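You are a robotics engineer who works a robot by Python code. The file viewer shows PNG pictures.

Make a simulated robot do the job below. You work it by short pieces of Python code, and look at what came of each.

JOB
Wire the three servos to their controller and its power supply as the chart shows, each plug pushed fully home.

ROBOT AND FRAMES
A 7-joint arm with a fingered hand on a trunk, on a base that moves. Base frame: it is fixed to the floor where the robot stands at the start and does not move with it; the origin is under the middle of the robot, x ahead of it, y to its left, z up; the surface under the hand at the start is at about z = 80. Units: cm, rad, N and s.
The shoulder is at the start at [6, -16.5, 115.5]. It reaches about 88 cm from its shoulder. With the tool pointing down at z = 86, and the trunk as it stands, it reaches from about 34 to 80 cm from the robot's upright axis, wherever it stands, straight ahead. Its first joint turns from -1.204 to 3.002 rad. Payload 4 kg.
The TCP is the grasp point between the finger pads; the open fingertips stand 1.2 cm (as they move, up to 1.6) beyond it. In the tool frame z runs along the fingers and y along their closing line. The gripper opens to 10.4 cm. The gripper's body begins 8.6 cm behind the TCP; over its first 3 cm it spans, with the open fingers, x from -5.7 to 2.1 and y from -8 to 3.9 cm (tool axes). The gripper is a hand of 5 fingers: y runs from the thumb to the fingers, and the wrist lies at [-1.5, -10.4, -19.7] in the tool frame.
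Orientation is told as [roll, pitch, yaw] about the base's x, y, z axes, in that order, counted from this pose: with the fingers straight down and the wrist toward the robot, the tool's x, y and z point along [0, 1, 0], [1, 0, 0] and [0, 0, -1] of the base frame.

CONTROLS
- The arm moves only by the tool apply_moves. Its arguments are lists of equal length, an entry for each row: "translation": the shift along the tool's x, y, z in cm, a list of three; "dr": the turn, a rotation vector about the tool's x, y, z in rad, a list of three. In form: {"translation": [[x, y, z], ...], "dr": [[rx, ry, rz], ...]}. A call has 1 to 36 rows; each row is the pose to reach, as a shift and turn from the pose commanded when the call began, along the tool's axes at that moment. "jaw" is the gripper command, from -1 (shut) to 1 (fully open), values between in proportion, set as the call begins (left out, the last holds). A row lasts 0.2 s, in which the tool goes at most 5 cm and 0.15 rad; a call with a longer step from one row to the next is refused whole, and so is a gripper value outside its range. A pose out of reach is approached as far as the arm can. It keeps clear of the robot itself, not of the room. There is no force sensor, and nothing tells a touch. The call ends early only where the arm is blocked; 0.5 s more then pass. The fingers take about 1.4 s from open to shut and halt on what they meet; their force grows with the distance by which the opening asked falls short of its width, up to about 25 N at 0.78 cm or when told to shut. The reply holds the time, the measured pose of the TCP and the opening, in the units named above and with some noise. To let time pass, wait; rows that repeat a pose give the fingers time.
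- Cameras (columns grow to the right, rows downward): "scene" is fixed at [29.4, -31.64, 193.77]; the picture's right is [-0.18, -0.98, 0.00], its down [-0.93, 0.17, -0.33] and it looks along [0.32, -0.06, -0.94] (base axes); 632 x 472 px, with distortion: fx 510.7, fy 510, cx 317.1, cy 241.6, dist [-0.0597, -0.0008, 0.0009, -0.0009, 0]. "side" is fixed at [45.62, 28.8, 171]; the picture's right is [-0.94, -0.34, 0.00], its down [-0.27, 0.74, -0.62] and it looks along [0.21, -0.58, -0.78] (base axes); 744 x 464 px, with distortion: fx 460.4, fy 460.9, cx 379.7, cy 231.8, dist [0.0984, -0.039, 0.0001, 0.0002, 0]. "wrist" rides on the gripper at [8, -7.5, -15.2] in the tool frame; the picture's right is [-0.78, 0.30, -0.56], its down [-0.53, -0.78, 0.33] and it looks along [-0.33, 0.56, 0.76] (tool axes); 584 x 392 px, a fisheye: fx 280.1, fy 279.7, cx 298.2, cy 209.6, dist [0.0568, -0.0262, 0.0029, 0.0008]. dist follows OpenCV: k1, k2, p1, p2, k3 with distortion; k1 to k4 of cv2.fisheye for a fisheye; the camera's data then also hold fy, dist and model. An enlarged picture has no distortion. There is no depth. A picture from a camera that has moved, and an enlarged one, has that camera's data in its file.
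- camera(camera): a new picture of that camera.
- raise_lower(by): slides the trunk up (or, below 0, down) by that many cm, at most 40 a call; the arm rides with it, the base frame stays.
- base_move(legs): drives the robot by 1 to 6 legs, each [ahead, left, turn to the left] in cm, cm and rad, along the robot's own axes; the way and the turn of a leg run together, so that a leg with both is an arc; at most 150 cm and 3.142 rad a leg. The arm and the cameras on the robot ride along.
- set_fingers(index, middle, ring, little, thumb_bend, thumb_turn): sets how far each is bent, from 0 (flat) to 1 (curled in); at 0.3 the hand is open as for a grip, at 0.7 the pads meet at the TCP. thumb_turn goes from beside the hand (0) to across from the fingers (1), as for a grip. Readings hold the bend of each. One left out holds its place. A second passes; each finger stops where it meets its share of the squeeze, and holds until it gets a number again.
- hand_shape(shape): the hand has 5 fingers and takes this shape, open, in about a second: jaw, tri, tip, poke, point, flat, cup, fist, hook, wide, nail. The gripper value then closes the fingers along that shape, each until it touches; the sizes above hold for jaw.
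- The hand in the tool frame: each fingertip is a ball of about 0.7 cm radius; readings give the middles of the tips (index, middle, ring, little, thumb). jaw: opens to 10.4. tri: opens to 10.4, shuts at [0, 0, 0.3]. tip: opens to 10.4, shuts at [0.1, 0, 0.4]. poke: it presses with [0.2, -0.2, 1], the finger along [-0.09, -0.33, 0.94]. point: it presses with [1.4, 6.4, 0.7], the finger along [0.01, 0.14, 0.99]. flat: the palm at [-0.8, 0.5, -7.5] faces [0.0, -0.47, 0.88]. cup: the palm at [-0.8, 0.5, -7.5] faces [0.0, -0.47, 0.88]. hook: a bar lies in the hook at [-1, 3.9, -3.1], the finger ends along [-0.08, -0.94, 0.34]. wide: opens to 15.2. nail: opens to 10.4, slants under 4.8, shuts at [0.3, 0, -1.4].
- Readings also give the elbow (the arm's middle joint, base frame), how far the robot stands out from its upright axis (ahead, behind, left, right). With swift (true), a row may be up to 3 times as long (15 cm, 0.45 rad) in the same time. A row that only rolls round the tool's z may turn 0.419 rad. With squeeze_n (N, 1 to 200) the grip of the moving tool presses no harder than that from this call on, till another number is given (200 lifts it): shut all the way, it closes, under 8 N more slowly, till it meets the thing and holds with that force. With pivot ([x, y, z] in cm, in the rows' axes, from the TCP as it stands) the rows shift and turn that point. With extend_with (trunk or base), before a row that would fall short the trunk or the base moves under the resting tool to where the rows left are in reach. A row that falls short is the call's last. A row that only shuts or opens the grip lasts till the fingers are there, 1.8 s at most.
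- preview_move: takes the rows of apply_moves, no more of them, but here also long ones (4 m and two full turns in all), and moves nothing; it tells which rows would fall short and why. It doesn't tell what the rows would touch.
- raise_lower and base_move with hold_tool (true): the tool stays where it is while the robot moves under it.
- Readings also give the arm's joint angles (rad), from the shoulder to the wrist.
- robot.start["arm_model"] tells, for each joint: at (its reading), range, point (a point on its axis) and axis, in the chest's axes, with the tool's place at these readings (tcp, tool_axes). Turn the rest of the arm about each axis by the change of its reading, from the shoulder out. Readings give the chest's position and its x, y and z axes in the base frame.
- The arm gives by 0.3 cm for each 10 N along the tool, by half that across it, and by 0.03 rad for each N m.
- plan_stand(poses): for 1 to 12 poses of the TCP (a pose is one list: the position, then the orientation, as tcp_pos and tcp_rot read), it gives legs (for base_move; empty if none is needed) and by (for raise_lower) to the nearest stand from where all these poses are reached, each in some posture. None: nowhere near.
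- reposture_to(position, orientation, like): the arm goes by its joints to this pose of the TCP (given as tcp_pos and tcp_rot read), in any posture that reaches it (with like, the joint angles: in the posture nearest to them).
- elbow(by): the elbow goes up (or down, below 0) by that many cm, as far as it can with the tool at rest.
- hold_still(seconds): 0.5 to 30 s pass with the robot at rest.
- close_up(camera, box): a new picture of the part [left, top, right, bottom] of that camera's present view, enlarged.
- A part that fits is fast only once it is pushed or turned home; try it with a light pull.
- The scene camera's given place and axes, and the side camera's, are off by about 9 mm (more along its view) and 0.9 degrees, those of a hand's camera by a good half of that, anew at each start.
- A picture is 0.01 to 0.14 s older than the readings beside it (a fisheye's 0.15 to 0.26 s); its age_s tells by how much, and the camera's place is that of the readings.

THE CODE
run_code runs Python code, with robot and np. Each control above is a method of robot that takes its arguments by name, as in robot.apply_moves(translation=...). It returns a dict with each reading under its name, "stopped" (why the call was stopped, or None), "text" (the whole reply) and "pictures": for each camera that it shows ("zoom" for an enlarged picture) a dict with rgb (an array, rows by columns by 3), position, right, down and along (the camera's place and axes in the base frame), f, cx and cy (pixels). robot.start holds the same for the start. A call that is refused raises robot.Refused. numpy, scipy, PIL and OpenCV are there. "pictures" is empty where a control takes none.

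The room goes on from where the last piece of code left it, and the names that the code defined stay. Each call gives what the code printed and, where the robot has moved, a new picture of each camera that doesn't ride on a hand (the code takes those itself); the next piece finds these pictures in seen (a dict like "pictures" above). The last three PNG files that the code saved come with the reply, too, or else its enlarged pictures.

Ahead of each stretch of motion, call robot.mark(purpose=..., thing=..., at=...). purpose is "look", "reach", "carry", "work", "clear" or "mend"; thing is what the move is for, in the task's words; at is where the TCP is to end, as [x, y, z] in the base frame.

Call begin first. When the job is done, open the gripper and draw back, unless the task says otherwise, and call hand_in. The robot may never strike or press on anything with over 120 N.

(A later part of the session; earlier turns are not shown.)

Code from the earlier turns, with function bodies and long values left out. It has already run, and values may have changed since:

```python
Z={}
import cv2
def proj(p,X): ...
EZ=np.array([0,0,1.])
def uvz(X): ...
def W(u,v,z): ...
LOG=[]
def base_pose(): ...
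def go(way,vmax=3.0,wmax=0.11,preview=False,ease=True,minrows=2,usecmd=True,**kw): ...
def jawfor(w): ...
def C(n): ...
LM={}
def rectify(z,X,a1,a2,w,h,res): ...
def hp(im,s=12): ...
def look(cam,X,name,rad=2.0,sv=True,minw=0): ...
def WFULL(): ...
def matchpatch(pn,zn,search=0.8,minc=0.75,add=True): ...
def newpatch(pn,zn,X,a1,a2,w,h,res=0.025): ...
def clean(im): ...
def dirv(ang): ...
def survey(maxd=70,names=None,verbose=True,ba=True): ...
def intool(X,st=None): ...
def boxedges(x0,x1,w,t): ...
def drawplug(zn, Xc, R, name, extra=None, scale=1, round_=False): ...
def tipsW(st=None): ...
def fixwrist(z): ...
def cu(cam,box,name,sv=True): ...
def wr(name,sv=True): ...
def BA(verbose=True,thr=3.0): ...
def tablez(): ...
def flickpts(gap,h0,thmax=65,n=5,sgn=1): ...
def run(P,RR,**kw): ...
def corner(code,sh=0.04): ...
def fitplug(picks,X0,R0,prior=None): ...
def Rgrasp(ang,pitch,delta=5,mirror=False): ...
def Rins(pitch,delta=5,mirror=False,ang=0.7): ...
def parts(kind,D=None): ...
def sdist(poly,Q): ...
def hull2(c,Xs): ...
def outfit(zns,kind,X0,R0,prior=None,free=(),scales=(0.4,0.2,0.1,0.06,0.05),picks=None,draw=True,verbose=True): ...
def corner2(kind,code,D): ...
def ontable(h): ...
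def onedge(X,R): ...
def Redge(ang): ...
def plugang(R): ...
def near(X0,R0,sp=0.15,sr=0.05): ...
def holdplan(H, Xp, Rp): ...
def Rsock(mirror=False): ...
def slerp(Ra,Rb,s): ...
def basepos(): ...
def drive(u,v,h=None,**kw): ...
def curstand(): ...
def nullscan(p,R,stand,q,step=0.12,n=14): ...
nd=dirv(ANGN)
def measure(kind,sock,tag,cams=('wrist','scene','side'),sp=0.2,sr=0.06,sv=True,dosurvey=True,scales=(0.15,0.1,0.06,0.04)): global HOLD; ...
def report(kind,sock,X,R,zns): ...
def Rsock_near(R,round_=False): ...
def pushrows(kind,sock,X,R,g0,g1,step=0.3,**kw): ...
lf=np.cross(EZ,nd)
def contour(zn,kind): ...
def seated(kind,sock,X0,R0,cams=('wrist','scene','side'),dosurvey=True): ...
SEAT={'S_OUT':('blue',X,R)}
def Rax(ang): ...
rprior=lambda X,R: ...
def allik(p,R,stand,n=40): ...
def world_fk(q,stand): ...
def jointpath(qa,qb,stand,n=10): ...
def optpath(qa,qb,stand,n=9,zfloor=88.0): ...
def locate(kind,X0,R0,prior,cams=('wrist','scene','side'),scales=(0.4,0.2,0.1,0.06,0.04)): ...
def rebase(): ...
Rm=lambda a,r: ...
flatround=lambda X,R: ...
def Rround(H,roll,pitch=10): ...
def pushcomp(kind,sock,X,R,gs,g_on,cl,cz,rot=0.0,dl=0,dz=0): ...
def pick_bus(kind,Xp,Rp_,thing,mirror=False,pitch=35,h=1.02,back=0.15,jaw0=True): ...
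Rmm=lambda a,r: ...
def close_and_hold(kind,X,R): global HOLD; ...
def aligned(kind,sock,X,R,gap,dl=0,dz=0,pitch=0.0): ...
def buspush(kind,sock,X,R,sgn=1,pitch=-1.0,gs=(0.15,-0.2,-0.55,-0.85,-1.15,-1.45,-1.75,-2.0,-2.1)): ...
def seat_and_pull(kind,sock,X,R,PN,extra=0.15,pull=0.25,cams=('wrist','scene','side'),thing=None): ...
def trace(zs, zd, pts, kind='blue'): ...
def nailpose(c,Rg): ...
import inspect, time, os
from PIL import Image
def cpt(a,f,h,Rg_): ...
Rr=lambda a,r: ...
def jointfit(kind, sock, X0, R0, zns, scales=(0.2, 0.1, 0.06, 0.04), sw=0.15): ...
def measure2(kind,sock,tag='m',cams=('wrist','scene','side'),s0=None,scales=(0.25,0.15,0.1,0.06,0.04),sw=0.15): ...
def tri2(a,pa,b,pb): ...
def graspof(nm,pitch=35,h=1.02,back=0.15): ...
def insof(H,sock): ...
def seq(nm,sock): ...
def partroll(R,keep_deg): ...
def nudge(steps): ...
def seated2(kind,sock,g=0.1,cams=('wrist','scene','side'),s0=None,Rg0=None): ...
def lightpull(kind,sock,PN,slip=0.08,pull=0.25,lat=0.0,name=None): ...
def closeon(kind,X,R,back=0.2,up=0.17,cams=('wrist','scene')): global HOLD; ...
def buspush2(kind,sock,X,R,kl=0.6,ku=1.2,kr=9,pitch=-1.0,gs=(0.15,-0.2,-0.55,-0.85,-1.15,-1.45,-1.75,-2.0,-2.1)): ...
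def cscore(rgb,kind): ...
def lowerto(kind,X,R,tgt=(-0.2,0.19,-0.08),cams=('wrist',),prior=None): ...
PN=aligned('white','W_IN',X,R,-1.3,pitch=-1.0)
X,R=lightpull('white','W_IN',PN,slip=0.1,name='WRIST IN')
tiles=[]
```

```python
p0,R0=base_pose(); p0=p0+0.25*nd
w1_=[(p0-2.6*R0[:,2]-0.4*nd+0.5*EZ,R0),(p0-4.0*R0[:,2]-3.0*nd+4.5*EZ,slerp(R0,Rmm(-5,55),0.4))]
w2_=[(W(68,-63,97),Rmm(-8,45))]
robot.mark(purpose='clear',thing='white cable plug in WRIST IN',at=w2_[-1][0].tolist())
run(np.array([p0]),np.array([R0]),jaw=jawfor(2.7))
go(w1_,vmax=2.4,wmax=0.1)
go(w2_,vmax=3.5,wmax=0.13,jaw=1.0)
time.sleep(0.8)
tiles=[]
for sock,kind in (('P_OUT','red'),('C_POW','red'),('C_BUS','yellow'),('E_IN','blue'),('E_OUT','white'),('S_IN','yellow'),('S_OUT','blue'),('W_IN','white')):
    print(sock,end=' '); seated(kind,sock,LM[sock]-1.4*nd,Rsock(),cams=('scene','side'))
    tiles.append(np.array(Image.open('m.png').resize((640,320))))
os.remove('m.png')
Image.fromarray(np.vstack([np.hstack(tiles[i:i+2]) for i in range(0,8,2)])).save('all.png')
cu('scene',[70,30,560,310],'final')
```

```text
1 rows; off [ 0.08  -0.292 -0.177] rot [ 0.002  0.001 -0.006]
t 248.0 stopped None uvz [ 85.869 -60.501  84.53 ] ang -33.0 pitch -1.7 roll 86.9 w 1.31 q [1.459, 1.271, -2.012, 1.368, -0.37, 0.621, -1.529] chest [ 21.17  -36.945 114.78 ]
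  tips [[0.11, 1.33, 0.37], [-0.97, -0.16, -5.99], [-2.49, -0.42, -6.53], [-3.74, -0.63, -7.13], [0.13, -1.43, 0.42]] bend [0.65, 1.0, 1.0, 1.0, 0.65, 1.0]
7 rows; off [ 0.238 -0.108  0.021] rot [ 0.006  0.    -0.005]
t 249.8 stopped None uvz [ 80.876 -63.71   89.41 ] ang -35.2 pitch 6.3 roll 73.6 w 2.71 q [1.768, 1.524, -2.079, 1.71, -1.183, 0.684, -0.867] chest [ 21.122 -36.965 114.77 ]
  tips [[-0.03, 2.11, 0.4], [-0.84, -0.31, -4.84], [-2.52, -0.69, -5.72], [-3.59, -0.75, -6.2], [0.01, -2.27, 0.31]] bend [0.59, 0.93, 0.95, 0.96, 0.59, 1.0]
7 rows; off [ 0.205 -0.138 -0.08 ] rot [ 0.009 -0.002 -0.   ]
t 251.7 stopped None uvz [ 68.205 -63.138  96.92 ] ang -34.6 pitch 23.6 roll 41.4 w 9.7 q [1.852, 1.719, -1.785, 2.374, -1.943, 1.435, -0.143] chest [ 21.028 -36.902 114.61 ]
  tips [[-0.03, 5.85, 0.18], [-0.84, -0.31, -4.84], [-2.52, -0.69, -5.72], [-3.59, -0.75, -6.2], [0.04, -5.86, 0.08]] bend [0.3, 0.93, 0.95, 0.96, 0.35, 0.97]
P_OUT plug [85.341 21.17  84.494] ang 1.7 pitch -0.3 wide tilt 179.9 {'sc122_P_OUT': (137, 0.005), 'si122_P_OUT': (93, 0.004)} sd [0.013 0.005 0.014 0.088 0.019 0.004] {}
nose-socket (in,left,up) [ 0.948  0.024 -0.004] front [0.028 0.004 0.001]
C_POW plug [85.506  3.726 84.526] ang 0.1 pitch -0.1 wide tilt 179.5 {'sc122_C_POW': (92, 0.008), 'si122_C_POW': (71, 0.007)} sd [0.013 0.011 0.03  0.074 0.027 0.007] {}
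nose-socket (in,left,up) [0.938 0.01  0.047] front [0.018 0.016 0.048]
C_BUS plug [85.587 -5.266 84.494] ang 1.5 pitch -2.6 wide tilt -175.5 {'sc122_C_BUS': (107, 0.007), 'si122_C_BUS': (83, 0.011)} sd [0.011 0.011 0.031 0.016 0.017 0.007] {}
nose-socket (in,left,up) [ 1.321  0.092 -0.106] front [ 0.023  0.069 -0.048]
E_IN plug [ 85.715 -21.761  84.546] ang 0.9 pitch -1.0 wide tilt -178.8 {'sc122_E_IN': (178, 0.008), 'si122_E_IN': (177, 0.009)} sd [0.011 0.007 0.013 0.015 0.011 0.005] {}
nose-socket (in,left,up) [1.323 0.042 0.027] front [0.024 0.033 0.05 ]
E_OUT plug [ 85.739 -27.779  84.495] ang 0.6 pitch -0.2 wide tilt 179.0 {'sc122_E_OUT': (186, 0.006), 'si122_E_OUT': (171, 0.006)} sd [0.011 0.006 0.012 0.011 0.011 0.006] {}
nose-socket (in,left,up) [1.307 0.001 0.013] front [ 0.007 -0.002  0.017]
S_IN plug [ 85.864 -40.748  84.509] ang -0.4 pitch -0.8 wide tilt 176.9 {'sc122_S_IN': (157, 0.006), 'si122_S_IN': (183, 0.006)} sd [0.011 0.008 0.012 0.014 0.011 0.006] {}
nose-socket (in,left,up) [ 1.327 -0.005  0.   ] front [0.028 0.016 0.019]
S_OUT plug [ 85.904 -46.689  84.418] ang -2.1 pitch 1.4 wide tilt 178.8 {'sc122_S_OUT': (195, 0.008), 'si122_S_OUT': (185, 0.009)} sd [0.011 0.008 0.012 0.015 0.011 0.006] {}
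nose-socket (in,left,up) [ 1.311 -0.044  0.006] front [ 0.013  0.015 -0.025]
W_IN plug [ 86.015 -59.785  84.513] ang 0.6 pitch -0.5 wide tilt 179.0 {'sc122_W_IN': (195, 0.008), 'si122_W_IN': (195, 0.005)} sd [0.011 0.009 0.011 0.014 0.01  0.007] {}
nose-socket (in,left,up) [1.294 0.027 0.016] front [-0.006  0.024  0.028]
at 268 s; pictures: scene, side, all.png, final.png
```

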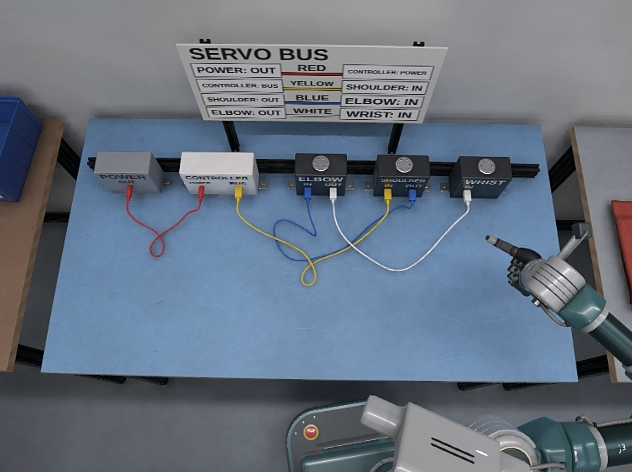

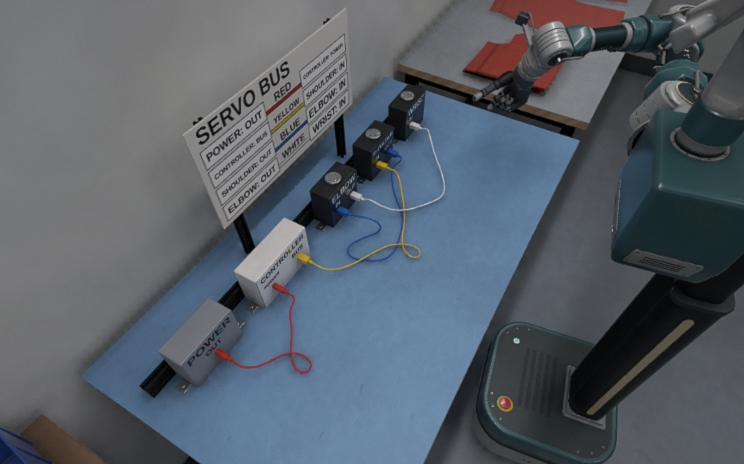

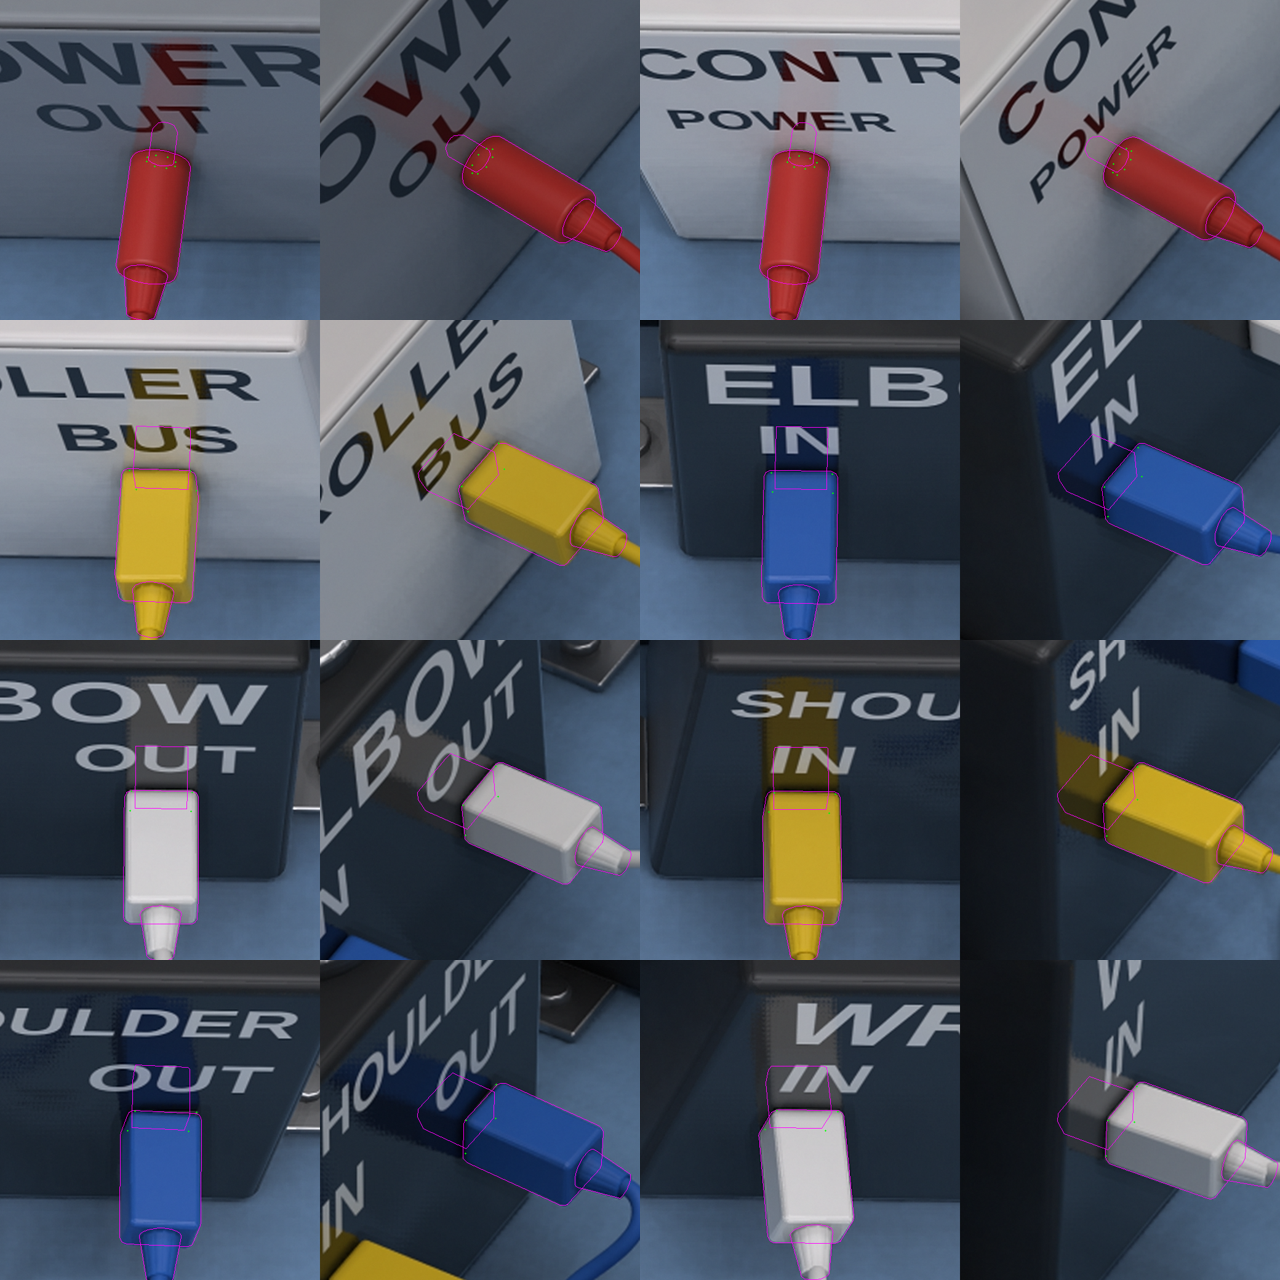

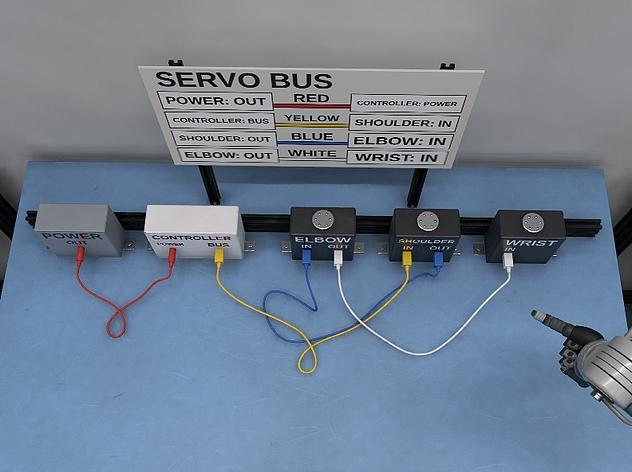

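Request:
hand_in()

```text
Handed in.
```

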